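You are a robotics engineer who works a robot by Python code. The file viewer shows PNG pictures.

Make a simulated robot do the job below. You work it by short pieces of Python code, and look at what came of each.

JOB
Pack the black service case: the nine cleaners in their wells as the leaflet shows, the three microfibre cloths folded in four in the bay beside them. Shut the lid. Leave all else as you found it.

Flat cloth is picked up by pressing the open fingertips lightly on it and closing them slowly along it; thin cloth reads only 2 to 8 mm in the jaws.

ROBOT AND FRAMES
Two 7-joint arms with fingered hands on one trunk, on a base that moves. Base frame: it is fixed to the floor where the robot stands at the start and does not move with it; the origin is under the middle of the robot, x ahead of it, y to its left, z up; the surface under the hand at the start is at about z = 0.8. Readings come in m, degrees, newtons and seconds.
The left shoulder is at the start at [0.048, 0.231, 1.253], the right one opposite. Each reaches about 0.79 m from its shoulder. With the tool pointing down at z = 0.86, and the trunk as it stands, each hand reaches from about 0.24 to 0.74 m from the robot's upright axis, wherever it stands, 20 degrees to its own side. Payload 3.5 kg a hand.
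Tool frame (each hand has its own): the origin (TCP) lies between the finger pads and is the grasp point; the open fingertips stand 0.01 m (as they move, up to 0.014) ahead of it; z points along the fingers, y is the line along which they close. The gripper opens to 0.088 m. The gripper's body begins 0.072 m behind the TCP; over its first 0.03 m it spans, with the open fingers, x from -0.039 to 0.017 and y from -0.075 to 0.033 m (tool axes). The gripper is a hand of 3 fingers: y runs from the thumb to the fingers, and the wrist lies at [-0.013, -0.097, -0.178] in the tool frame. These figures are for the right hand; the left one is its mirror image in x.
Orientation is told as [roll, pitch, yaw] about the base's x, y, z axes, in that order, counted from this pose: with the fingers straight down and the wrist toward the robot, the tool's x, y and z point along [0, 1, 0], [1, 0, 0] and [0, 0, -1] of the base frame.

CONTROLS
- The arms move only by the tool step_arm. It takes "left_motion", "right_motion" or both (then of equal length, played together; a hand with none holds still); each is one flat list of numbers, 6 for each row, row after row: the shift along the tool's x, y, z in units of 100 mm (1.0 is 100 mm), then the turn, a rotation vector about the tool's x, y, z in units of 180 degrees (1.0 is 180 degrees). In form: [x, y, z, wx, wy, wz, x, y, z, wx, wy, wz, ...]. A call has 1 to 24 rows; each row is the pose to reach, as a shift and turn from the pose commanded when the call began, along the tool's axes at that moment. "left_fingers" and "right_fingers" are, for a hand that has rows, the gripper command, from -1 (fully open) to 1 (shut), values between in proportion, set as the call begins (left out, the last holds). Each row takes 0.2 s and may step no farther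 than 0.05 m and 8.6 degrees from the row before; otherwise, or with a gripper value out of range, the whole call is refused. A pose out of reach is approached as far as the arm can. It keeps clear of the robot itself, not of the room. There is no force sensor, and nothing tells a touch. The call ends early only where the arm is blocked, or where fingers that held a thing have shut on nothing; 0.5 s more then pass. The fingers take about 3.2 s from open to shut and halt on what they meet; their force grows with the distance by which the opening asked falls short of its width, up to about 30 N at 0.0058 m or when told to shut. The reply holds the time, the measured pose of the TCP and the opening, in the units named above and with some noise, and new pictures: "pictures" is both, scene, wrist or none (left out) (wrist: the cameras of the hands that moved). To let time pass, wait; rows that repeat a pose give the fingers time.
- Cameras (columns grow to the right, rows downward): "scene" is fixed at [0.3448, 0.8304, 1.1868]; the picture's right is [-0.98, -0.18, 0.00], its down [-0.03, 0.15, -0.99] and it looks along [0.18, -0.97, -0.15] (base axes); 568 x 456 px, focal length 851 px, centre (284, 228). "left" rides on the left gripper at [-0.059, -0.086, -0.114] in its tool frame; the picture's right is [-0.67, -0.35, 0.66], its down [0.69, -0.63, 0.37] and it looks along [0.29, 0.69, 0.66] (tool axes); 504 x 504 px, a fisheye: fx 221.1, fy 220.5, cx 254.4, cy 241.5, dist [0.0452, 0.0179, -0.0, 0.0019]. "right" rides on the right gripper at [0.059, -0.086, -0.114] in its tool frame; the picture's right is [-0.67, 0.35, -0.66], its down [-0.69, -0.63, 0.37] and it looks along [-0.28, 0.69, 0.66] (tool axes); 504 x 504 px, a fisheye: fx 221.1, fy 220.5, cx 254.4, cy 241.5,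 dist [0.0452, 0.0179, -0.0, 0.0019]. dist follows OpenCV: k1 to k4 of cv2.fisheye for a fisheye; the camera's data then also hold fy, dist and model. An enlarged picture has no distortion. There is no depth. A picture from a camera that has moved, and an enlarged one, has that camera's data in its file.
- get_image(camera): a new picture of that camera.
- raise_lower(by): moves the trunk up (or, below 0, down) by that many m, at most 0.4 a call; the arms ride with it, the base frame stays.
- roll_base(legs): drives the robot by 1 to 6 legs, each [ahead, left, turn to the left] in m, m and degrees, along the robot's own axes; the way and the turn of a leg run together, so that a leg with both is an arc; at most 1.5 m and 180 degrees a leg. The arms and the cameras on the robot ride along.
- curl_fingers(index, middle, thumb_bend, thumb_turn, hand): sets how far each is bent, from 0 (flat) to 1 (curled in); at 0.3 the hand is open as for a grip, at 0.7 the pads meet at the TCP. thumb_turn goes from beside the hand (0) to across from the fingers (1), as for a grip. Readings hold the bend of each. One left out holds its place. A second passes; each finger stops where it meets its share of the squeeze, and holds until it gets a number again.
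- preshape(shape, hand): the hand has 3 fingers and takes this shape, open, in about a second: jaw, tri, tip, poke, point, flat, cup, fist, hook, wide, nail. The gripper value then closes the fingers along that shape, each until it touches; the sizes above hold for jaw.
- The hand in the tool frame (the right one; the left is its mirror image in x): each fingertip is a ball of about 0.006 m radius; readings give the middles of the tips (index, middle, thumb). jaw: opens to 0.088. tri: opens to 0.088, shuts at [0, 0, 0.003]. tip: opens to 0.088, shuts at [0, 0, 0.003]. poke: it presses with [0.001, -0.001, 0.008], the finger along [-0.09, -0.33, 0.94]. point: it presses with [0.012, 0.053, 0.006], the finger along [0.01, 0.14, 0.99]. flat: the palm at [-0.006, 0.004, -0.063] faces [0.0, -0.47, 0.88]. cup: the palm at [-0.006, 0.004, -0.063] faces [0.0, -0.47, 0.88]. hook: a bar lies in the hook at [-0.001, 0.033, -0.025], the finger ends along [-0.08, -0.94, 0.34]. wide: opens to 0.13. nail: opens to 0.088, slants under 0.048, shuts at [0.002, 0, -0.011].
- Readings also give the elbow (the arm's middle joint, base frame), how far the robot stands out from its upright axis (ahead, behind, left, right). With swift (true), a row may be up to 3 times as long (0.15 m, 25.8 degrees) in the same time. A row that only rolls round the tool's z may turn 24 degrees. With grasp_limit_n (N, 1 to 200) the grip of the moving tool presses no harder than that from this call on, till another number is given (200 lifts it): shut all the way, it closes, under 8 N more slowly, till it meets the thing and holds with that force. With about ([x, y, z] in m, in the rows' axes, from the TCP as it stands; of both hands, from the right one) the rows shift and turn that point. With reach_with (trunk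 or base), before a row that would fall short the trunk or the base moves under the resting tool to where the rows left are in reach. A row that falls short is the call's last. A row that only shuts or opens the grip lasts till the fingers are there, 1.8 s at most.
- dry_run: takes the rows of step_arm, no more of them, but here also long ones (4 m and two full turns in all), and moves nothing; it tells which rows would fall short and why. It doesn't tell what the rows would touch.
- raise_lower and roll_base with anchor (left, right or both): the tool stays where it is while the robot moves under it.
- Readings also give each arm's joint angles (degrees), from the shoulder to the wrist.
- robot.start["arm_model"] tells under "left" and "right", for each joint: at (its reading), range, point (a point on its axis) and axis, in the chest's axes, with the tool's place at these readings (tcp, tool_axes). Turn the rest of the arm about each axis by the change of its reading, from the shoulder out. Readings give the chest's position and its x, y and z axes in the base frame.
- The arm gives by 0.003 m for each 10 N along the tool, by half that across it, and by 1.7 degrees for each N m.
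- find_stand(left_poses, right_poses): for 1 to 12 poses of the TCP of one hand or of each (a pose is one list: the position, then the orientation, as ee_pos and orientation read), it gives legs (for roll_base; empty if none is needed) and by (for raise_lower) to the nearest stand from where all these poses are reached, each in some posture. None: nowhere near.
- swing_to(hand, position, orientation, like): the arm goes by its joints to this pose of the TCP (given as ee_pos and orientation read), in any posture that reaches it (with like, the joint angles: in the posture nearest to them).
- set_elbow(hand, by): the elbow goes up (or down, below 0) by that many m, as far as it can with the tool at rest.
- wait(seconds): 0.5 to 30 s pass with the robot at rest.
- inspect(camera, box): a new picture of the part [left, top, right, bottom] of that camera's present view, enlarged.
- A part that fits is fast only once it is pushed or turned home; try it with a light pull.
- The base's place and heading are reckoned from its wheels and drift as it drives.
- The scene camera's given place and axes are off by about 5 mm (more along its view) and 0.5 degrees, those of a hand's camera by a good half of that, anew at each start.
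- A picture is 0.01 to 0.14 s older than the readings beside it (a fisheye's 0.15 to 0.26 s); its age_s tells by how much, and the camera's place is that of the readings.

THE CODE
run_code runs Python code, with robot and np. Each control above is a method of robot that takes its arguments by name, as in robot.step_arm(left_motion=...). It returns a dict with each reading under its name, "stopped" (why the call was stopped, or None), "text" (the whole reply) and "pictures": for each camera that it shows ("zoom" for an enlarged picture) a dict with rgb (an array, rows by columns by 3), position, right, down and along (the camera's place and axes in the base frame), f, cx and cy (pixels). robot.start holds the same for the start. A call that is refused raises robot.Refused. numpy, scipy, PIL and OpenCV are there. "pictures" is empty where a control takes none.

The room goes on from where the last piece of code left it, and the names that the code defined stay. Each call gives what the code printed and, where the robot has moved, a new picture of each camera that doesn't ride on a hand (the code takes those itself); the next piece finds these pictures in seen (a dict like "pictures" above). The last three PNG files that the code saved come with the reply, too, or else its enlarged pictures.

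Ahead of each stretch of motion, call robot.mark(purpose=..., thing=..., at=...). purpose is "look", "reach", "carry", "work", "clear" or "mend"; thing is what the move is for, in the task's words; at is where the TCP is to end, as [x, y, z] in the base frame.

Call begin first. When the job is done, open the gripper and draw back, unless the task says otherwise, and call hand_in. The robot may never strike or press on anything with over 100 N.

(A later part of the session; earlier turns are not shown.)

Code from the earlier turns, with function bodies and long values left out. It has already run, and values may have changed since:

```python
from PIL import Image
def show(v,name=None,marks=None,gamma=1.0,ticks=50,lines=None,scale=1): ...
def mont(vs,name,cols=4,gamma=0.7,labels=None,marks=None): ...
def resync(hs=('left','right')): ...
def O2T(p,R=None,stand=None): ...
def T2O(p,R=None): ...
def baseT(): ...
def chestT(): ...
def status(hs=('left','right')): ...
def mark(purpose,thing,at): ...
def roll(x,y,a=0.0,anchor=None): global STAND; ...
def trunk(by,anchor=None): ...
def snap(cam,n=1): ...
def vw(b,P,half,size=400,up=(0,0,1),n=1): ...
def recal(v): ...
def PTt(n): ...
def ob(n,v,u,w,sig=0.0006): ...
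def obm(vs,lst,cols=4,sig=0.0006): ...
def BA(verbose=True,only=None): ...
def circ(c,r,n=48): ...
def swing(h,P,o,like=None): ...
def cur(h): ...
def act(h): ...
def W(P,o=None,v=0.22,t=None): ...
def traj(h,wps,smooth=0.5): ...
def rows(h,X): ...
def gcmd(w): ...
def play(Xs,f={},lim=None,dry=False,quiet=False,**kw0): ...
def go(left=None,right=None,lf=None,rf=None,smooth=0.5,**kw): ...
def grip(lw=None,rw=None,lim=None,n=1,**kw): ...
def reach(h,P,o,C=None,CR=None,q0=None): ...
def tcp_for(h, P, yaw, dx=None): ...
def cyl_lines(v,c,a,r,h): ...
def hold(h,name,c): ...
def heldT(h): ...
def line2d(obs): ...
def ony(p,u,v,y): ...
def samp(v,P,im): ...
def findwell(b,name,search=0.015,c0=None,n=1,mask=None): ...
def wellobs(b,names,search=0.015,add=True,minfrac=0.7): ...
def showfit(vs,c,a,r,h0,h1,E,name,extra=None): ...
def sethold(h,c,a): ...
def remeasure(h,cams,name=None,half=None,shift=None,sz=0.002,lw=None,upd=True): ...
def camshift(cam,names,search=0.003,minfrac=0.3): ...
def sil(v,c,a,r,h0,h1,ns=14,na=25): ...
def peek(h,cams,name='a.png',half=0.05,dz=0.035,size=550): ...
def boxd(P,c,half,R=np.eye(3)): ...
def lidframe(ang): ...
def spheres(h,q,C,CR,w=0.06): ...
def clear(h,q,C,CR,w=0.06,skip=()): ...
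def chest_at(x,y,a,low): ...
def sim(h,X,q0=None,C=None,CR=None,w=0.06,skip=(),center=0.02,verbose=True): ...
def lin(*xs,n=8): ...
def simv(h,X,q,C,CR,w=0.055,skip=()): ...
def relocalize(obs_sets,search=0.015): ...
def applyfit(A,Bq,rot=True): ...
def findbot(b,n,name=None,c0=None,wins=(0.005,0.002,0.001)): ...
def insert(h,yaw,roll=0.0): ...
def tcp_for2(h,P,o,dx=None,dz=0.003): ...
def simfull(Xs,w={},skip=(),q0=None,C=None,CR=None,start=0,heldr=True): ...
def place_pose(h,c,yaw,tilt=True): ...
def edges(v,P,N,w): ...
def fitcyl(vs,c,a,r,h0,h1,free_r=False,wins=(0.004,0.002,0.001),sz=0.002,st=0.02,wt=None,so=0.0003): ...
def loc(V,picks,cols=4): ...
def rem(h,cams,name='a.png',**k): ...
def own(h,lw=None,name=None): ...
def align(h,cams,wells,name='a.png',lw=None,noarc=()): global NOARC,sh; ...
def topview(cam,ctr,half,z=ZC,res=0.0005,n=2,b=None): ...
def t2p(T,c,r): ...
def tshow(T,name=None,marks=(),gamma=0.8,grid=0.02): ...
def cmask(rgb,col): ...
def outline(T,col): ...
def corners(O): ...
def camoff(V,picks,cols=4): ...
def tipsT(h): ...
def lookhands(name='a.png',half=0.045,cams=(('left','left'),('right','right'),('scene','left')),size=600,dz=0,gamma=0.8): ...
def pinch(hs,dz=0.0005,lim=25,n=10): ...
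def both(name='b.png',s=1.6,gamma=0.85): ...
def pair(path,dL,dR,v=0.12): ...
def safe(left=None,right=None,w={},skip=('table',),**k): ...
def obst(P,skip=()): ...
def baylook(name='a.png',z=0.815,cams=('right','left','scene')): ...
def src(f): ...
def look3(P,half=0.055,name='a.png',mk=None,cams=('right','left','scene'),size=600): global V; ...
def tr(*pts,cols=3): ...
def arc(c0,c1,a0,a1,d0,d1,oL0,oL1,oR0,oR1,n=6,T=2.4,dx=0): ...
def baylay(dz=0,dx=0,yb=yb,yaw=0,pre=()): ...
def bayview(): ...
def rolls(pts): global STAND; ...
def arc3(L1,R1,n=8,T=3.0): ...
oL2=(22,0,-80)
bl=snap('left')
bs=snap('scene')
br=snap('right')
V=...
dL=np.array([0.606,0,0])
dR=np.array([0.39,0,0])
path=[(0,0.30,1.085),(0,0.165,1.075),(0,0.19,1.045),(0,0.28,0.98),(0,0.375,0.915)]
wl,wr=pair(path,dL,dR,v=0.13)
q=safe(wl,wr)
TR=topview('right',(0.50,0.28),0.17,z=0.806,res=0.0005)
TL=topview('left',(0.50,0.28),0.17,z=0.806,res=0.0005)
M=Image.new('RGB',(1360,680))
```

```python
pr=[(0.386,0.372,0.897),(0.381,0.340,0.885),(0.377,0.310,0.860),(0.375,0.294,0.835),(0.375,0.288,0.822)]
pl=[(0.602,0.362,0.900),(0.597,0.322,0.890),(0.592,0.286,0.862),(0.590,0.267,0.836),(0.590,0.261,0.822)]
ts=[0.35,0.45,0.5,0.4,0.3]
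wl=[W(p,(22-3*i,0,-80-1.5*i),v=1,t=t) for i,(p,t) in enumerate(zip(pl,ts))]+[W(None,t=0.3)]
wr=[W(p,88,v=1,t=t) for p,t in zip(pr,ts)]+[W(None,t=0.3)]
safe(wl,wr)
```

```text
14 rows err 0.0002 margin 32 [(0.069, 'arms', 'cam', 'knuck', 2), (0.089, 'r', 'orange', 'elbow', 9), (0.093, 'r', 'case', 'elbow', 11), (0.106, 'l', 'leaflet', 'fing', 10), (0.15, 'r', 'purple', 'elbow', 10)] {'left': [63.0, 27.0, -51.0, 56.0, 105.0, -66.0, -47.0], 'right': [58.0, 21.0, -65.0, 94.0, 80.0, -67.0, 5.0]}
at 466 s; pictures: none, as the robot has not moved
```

```python
status()
print(wl); print(wr)
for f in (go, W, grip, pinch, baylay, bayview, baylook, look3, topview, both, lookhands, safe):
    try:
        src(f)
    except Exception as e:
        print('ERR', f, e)
```

```text
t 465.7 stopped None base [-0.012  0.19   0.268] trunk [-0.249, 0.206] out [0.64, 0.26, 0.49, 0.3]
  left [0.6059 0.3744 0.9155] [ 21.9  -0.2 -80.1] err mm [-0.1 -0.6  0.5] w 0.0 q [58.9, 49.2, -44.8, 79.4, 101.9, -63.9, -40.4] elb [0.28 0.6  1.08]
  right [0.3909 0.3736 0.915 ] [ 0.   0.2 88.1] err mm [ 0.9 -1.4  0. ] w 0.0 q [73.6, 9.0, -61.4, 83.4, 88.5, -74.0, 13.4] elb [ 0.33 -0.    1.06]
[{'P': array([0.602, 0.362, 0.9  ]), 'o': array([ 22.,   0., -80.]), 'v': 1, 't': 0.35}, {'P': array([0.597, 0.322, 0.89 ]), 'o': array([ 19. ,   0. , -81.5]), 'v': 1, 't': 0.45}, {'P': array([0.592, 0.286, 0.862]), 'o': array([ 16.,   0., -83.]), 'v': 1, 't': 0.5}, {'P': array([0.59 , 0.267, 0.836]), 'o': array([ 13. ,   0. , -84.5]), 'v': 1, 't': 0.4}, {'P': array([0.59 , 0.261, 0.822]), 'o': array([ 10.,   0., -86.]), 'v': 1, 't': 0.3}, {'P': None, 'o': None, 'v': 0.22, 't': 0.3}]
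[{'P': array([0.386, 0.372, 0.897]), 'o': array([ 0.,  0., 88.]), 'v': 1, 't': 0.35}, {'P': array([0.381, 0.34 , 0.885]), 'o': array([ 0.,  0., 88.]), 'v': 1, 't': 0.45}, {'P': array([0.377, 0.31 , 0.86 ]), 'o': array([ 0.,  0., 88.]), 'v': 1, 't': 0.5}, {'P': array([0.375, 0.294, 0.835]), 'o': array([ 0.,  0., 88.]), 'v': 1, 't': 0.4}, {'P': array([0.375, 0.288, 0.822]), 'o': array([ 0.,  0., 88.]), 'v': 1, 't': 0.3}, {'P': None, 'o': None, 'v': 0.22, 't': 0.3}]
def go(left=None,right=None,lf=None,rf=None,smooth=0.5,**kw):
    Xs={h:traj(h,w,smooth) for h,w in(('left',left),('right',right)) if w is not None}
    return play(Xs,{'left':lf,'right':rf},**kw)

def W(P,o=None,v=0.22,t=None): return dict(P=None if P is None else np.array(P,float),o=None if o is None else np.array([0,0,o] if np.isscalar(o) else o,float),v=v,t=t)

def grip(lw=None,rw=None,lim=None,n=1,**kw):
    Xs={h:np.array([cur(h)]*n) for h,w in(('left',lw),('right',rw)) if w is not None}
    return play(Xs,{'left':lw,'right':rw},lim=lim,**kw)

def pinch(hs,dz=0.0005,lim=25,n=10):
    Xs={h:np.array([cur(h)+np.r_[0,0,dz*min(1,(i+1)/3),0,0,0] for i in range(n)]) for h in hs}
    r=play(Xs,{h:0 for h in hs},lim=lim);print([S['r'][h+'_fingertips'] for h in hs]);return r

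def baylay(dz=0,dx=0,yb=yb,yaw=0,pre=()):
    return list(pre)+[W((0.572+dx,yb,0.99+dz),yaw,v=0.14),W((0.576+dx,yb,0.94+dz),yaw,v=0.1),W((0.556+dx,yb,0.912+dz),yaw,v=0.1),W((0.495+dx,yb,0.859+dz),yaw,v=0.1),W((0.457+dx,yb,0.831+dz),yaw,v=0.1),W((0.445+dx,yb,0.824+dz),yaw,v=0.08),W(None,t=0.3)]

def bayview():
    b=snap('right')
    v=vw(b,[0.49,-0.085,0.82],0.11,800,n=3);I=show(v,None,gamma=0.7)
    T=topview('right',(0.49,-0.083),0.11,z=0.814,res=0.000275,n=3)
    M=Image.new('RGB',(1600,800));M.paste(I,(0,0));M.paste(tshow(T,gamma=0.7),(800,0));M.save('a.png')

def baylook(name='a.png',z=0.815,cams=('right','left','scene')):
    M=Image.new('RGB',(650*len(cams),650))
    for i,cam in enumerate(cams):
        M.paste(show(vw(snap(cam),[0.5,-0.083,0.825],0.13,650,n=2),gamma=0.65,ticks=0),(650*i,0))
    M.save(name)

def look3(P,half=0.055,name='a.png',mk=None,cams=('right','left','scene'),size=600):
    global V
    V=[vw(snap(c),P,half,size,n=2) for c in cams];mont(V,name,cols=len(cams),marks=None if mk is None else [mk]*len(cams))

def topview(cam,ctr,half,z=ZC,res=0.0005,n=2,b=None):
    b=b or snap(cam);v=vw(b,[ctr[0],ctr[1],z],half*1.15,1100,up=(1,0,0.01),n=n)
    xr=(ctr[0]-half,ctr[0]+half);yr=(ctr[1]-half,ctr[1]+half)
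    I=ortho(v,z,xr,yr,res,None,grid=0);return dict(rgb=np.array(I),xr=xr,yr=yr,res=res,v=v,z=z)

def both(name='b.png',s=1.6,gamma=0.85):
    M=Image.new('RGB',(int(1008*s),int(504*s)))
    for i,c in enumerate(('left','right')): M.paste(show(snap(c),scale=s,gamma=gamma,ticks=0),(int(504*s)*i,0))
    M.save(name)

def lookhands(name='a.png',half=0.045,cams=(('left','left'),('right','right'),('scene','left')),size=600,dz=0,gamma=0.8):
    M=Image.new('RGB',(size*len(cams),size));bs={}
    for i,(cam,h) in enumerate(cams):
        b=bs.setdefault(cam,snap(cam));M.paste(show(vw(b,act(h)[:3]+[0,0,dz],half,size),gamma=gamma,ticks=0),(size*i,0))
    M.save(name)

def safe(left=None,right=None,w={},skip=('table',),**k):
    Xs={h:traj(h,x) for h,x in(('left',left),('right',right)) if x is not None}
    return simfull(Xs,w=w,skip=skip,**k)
at 466 s; pictures: none, as the robot has not moved
```

```python
both('b.png')
show(snap('scene'),'a.png',scale=1.8,gamma=0.85,ticks=0)
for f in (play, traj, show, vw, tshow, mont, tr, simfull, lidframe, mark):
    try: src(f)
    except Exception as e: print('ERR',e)
```

```text
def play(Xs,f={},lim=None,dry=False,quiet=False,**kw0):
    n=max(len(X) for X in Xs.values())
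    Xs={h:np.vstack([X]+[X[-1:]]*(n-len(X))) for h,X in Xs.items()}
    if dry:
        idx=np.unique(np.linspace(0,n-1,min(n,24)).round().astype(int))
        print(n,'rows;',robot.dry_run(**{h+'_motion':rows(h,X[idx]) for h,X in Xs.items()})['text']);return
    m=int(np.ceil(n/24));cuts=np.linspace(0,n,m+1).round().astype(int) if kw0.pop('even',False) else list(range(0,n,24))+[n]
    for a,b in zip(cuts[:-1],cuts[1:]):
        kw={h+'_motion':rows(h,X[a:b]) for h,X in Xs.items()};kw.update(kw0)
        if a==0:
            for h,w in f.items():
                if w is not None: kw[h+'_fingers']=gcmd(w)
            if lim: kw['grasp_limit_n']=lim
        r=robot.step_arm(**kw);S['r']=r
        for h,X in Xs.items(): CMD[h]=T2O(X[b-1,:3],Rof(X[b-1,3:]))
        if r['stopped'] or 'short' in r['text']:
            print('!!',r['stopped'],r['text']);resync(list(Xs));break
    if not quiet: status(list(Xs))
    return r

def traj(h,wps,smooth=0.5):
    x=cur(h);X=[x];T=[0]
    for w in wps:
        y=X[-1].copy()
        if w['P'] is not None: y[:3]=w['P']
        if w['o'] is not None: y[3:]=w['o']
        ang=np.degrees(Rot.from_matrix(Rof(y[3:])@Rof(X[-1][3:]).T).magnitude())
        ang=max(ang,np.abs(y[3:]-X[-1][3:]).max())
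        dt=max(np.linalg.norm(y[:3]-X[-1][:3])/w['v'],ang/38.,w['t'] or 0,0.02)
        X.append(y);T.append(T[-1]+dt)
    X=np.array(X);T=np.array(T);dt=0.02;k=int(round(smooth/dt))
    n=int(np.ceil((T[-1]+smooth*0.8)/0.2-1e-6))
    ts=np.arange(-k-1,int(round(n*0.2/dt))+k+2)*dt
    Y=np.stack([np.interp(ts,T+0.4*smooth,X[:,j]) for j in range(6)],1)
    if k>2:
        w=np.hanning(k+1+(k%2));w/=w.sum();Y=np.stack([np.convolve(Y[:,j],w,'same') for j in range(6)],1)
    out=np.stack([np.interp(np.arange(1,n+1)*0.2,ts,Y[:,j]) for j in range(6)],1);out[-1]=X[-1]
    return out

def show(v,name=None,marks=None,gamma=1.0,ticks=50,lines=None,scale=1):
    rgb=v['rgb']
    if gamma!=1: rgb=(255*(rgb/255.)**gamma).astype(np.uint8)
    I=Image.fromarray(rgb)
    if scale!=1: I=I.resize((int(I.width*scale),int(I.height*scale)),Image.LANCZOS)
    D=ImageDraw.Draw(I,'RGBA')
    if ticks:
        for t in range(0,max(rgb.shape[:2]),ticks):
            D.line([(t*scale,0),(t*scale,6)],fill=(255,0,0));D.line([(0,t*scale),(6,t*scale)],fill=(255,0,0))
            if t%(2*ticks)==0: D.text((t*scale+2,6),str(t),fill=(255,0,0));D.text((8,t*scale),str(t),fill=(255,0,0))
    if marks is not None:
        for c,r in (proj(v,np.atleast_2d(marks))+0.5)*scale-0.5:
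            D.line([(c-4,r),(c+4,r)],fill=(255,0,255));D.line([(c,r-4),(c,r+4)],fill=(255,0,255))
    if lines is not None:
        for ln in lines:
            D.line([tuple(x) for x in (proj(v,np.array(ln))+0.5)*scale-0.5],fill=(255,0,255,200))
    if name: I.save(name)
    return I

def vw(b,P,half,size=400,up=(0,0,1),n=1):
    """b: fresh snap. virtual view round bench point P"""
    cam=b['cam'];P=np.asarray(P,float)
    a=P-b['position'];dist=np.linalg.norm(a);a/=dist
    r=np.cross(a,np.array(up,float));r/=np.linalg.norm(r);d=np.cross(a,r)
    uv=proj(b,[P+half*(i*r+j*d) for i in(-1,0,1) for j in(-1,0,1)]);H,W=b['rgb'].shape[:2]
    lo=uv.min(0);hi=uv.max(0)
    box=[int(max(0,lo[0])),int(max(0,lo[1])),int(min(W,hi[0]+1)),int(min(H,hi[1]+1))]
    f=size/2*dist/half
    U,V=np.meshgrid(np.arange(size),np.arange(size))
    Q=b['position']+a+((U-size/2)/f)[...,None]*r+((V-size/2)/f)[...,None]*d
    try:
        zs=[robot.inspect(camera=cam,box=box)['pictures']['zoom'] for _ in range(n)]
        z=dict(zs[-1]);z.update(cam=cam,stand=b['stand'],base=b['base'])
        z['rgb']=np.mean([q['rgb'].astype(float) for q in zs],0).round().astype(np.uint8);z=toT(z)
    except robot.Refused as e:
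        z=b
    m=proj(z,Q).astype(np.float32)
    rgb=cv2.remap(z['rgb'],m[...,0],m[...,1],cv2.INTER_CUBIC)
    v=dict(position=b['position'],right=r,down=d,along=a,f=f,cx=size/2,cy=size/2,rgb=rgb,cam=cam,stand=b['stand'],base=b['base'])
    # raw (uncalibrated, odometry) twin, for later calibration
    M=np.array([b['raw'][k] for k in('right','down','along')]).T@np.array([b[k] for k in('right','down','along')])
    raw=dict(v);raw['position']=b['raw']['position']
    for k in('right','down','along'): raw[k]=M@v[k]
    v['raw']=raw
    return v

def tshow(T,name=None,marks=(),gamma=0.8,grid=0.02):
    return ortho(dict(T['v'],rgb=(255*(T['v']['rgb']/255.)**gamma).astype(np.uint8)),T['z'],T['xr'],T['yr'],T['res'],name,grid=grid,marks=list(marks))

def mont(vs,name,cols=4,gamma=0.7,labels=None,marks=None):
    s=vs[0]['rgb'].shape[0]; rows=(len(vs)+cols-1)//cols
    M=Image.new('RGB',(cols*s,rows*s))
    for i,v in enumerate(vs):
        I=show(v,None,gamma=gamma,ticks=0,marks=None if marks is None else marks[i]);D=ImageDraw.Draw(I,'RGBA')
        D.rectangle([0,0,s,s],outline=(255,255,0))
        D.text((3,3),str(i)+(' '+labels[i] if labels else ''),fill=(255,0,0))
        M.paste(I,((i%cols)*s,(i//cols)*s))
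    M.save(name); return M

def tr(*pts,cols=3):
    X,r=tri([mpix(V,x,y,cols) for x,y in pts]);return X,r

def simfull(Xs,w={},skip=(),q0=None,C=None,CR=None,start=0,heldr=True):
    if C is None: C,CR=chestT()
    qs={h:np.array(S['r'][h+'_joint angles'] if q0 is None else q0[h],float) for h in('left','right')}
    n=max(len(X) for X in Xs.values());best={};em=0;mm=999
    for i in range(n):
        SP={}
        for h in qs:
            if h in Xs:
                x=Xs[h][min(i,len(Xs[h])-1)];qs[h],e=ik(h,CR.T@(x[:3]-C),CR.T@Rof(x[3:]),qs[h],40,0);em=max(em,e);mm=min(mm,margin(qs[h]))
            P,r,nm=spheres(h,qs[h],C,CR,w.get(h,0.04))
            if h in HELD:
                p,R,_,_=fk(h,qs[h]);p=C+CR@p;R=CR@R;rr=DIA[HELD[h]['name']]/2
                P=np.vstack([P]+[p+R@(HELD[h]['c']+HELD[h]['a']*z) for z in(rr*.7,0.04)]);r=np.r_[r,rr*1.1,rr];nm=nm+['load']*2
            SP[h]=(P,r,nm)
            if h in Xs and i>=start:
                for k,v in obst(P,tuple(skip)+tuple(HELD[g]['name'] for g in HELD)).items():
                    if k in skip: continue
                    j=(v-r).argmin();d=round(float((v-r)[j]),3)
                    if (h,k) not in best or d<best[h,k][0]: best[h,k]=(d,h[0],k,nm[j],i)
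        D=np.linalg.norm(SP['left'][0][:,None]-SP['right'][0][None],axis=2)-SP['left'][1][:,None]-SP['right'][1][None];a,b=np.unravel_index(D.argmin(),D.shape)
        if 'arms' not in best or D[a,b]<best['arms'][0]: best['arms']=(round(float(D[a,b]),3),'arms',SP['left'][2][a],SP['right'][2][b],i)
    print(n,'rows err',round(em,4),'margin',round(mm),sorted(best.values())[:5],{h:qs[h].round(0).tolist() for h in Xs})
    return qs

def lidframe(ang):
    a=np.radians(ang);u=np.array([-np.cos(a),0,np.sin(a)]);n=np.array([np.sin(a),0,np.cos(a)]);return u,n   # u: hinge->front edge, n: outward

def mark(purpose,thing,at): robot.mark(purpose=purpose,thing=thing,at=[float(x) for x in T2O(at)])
at 466 s; pictures: b.png, a.png
```

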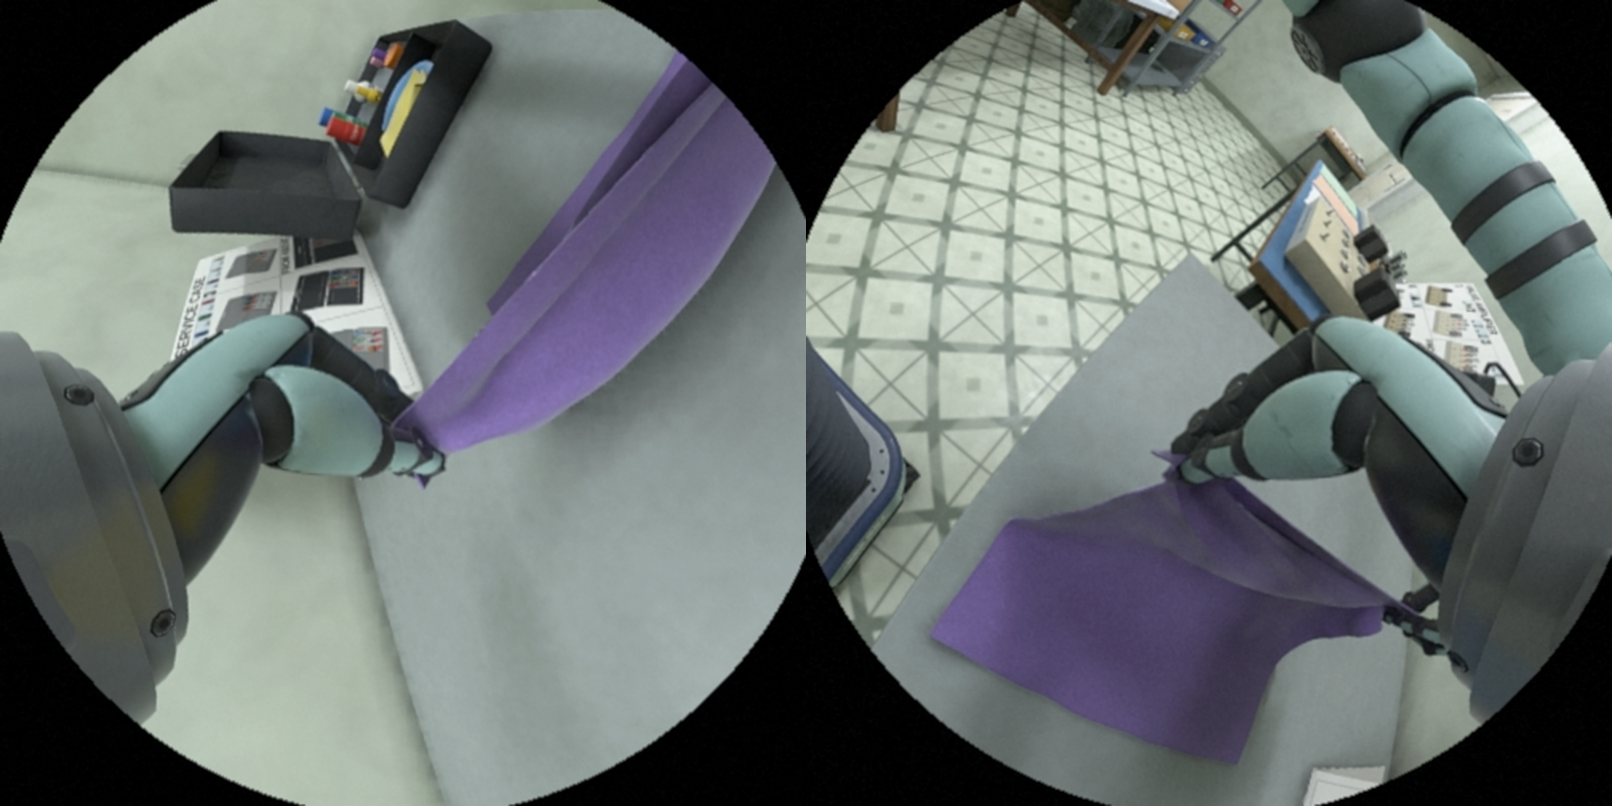

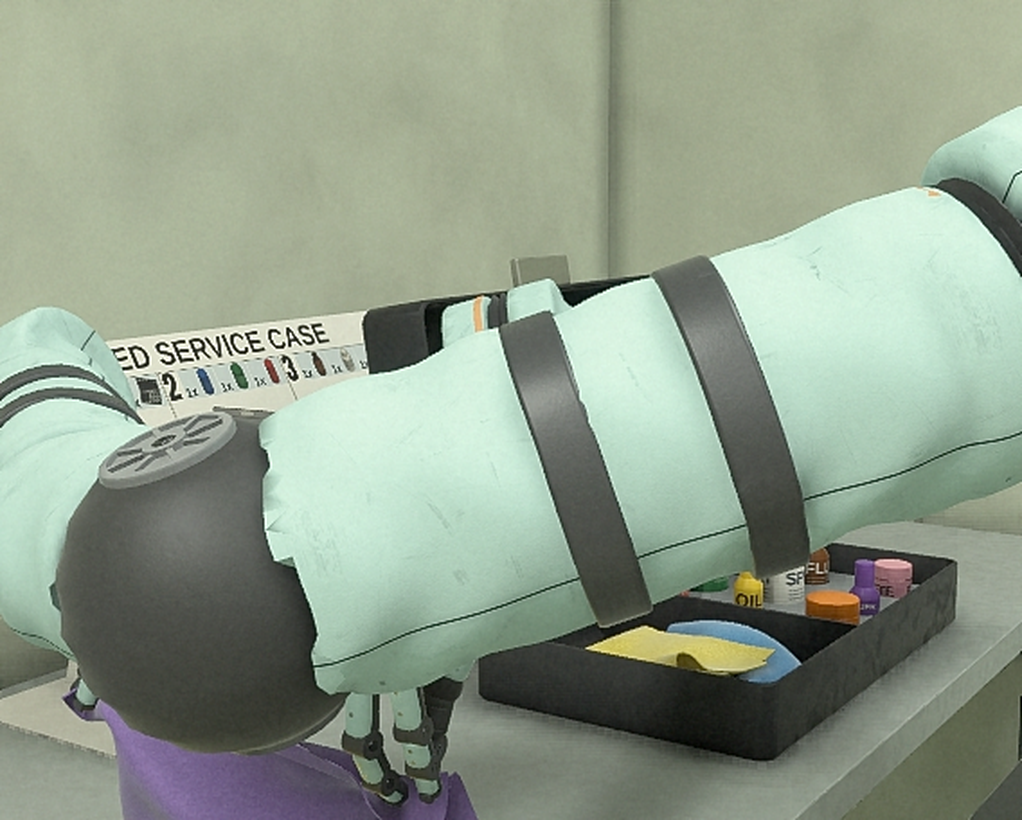

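```python
mark('work','purple cloth (first fold)',(0.375,0.288,0.822))
go(wl,wr)
both('b.png')
```

```text
t 468.6 stopped None base [-0.012  0.19   0.268] trunk [-0.249, 0.206] out [0.63, 0.26, 0.38, 0.34]
  left [0.589  0.2593 0.8219] [ 10.4  -0.1 -86. ] err mm [-1.  -1.7 -0.1] w 0.0 q [62.3, 27.9, -50.1, 58.1, 103.9, -66.3, -45.7] elb [0.31 0.5  1.04]
  right [0.3754 0.2863 0.8223] [-0.1  0.2 88.1] err mm [ 0.4 -1.7  0.3] w 0.0 q [58.2, 21.0, -65.2, 94.6, 80.3, -66.9, 6.0] elb [ 0.3  -0.09  1.  ]
at 469 s; pictures: scene, b.png
```

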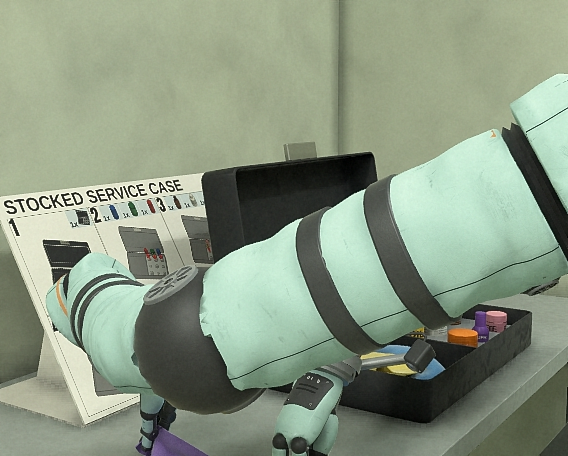

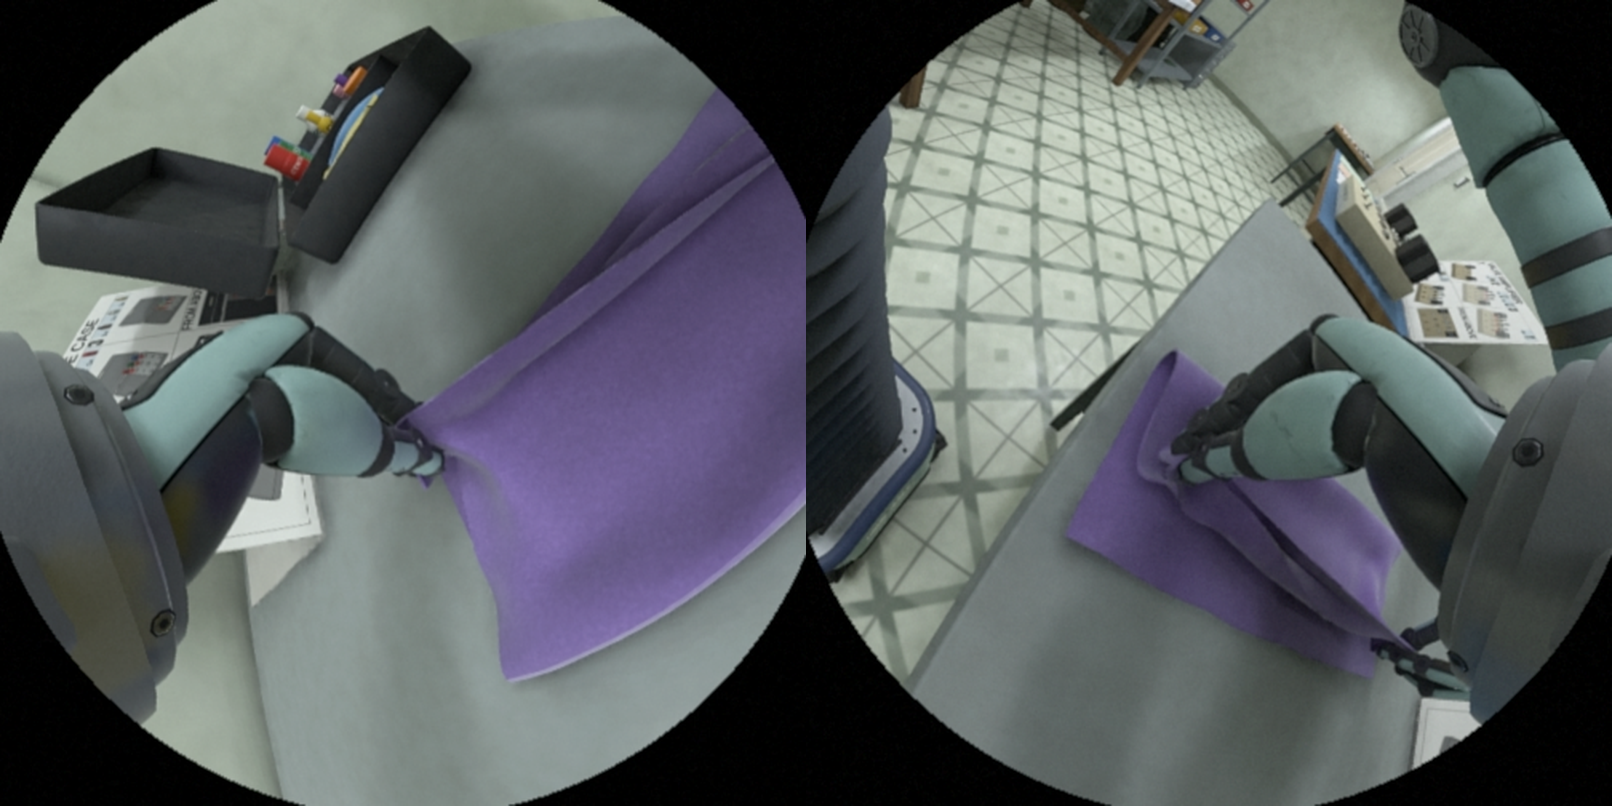

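```python
b=snap('right');bl=snap('left')
V=[vw(b,[0.385,0.275,0.815],0.06,800,n=3),vw(b,[0.575,0.26,0.815],0.06,800,n=3)]
mont(V,'a.png',cols=2,marks=[[act('right')[:3],(0.356,0.248,0.806)],[act('left')[:3],(0.602,0.235,0.806)]])
T=topview('right',(0.48,0.30),0.15,z=0.808,res=0.000375,n=3);T2=topview('left',(0.48,0.30),0.15,z=0.808,res=0.000375,n=3)
M=Image.new('RGB',(1600,800));M.paste(tshow(T,gamma=0.7),(0,0));M.paste(tshow(T2,gamma=0.7),(800,0));M.save('b.png')
```

```text
at 469 s; pictures: a.png, b.png
```

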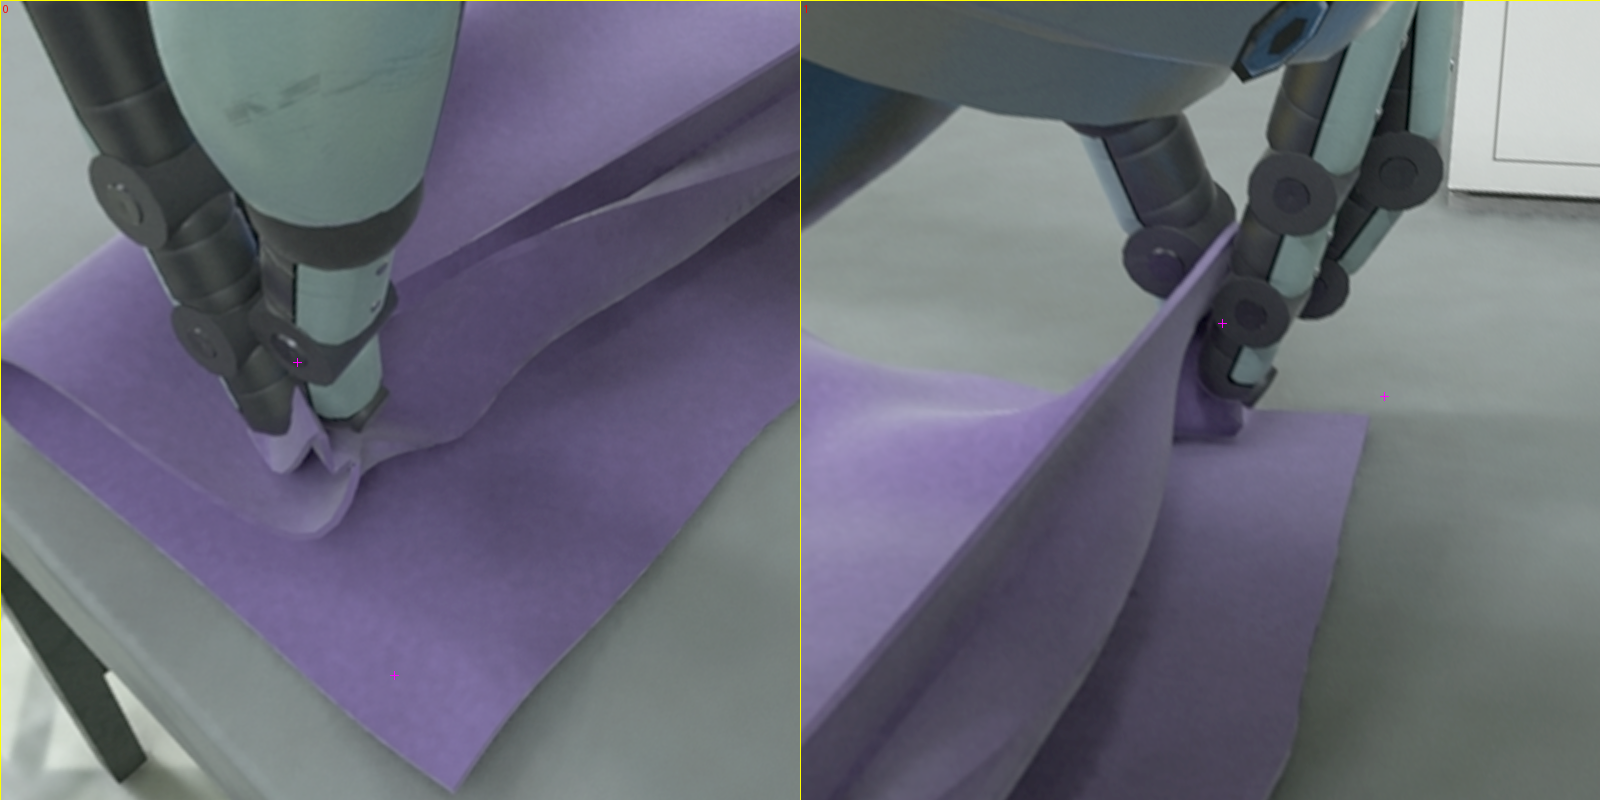

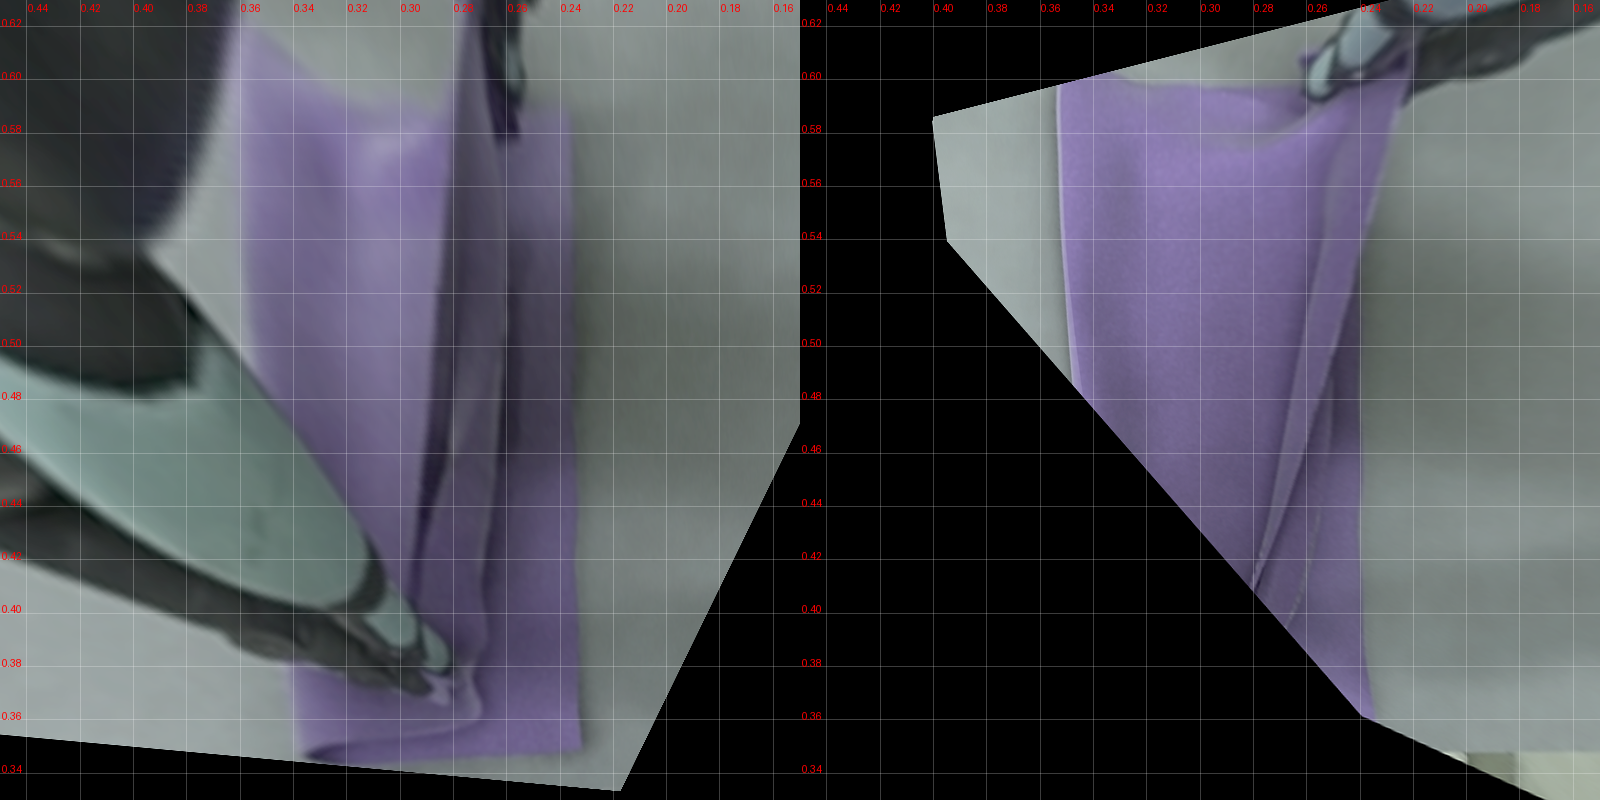

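```python
wr=[W((0.377,0.305,0.865),88,t=0.45),W((0.379,0.35,0.89),88,t=0.45),W((0.38,0.40,0.885),88,t=0.45),W((0.38,0.425,0.865),88,t=0.4),W(None,t=0.3)]
wl=[W((0.592,0.28,0.868),(14,0,-84),t=0.45),W((0.595,0.34,0.90),(18,0,-82),t=0.45),W((0.596,0.40,0.895),(22,0,-80),t=0.45),W((0.596,0.43,0.872),(22,0,-80),t=0.4),W(None,t=0.3)]
q=safe(wl,wr,w={'left':0,'right':0})
```

```text
13 rows err 0.0 margin 21 [(0.074, 'arms', 'cam', 'knuck', 8), (0.088, 'r', 'orange', 'elbow', 0), (0.095, 'r', 'case', 'elbow', 0), (0.109, 'l', 'leaflet', 'fing', 0), (0.15, 'r', 'purple', 'elbow', 0)] {'left': [51.0, 51.0, -41.0, 76.0, 105.0, -62.0, -52.0], 'right': [72.0, -2.0, -64.0, 69.0, 82.0, -67.0, 7.0]}
at 469 s; pictures: none, as the robot has not moved
```

```python
mark('mend','purple cloth (first fold)',(0.38,0.425,0.865))
go(wl,wr)
both('b.png')
T=topview('right',(0.48,0.33),0.15,z=0.806,res=0.000375,n=3);T2=topview('left',(0.48,0.33),0.15,z=0.806,res=0.000375,n=3)
M=Image.new('RGB',(1600,800));M.paste(tshow(T,gamma=0.7),(0,0));M.paste(tshow(T2,gamma=0.7),(800,0));M.save('a.png')
```

```text
t 471.3 stopped None base [-0.012  0.19   0.268] trunk [-0.249, 0.206] out [0.63, 0.26, 0.5, 0.31]
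  left [0.5956 0.4299 0.8725] [ 21.9   0.  -80.1] err mm [-0.4 -0.1  0.5] w 0.0 q [51.7, 51.8, -41.8, 76.6, 105.5, -61.8, -51.9] elb [0.25 0.62 1.06]
  right [0.3804 0.424  0.8652] [ 0.   0.2 88.1] err mm [ 0.4 -1.   0.2] w 0.0 q [73.7, -1.0, -66.5, 69.2, 83.9, -64.7, 7.7] elb [0.31 0.05 1.05]
at 471 s; pictures: scene, b.png, a.png
```

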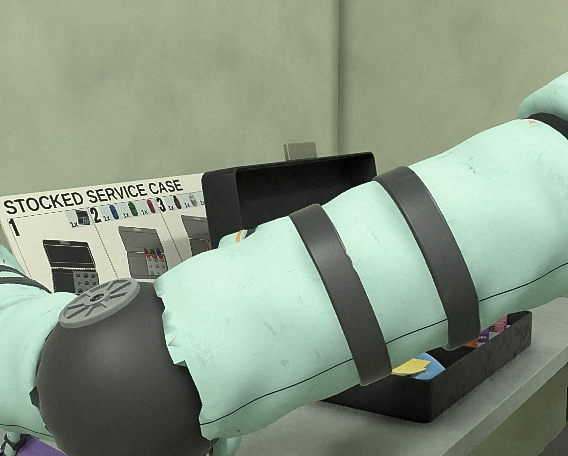

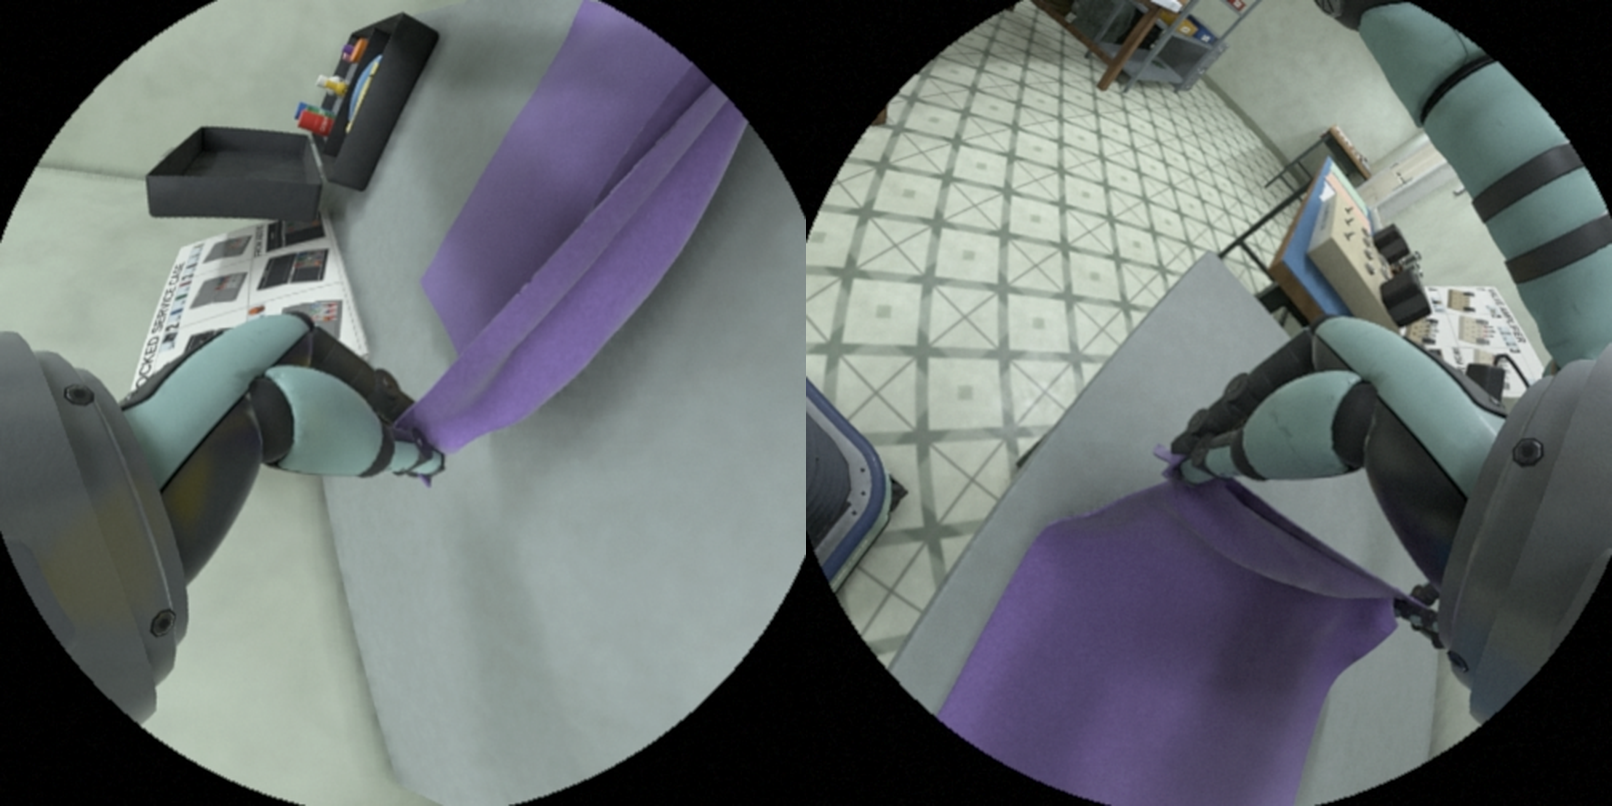

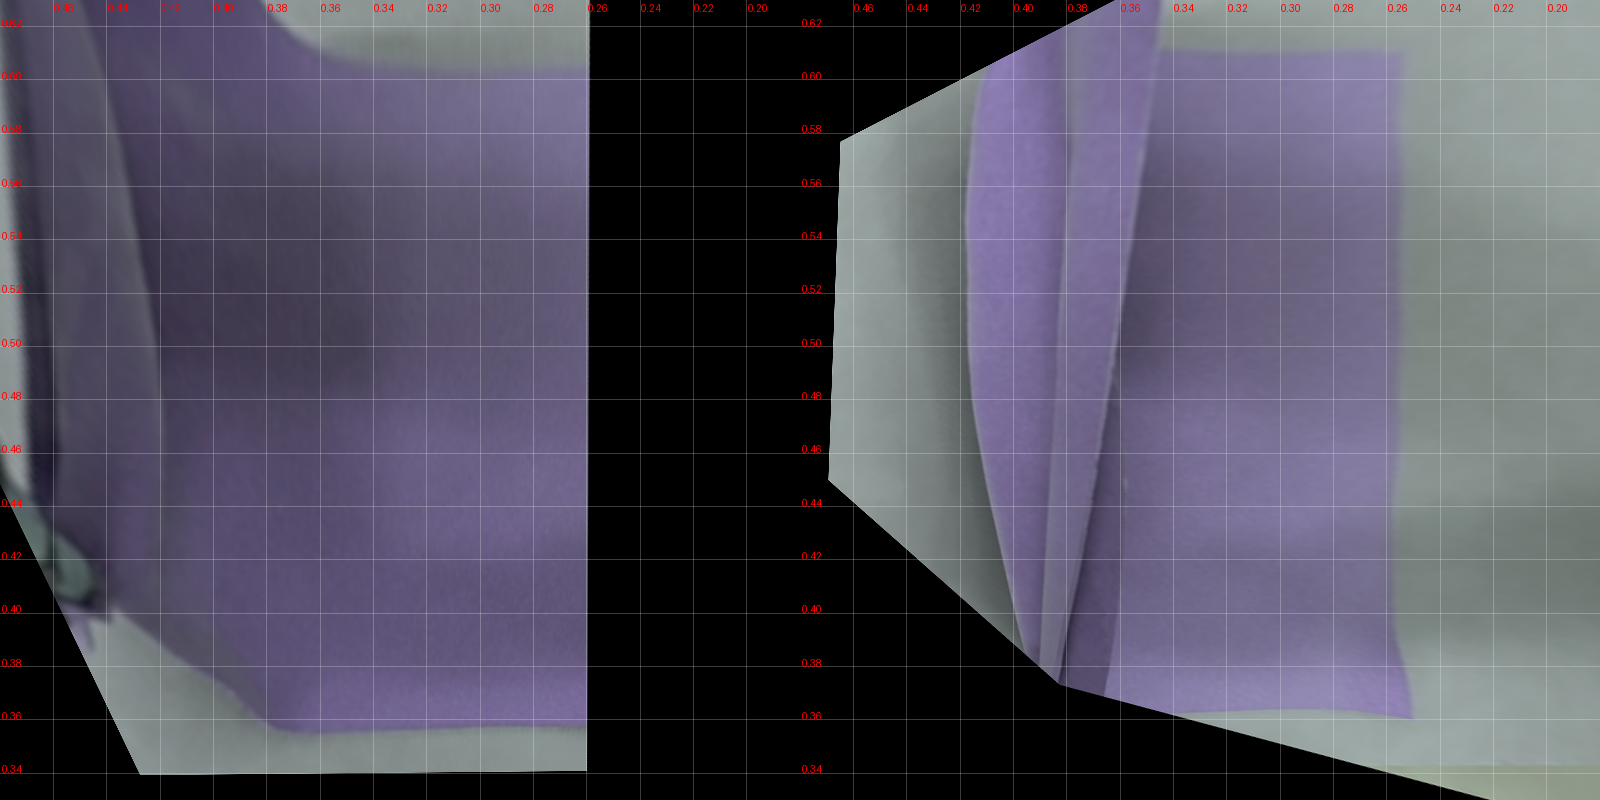

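```python
wr=[W((0.379,0.405,0.872),88,t=0.3),W((0.378,0.372,0.879),88,t=0.4),W((0.377,0.338,0.870),88,t=0.4),W((0.376,0.314,0.847),88,t=0.4),W((0.376,0.302,0.822),88,t=0.4),W(None,t=0.3)]
wl=[W((0.595,0.410,0.883),(21,0,-80.5),t=0.3),W((0.594,0.372,0.892),(19,0,-81.5),t=0.4),W((0.593,0.331,0.881),(16,0,-83),t=0.4),W((0.592,0.300,0.854),(13,0,-84.5),t=0.4),W((0.592,0.282,0.822),(10,0,-86),t=0.4),W(None,t=0.3)]
q=safe(wl,wr,w={'left':0,'right':0})
mark('work','purple cloth (first fold)',(0.376,0.302,0.822))
go(wl,wr)
both('b.png')
T=topview('right',(0.48,0.31),0.15,z=0.806,res=0.000375,n=3);T2=topview('left',(0.48,0.31),0.15,z=0.806,res=0.000375,n=3)
M=Image.new('RGB',(1600,800));M.paste(tshow(T,gamma=0.7),(0,0));M.paste(tshow(T2,gamma=0.7),(800,0));M.save('a.png')
```

```text
13 rows err 0.0002 margin 23 [(0.075, 'arms', 'cam', 'knuck', 0), (0.092, 'r', 'orange', 'elbow', 9), (0.1, 'r', 'case', 'elbow', 10), (0.112, 'l', 'leaflet', 'fing', 10), (0.154, 'r', 'yellow', 'elbow', 8)] {'left': [62.0, 29.0, -50.0, 56.0, 107.0, -67.0, -49.0], 'right': [61.0, 20.0, -68.0, 92.0, 81.0, -63.0, 6.0]}
t 474.4 stopped None base [-0.012  0.19   0.268] trunk [-0.249, 0.206] out [0.63, 0.26, 0.39, 0.32]
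  left [0.5915 0.2801 0.8225] [ 10.3   0.  -86.2] err mm [-0.5 -1.9  0.5] w 0.0 q [61.6, 29.9, -49.3, 58.0, 106.0, -67.6, -47.9] elb [0.31 0.51 1.04]
  right [0.377  0.2997 0.8224] [-0.2  0.2 88.1] err mm [ 1.  -2.3  0.4] w 0.0 q [61.5, 19.8, -68.3, 92.2, 80.6, -63.6, 6.8] elb [ 0.31 -0.07  1.01]
at 474 s; pictures: scene, b.png, a.png
```

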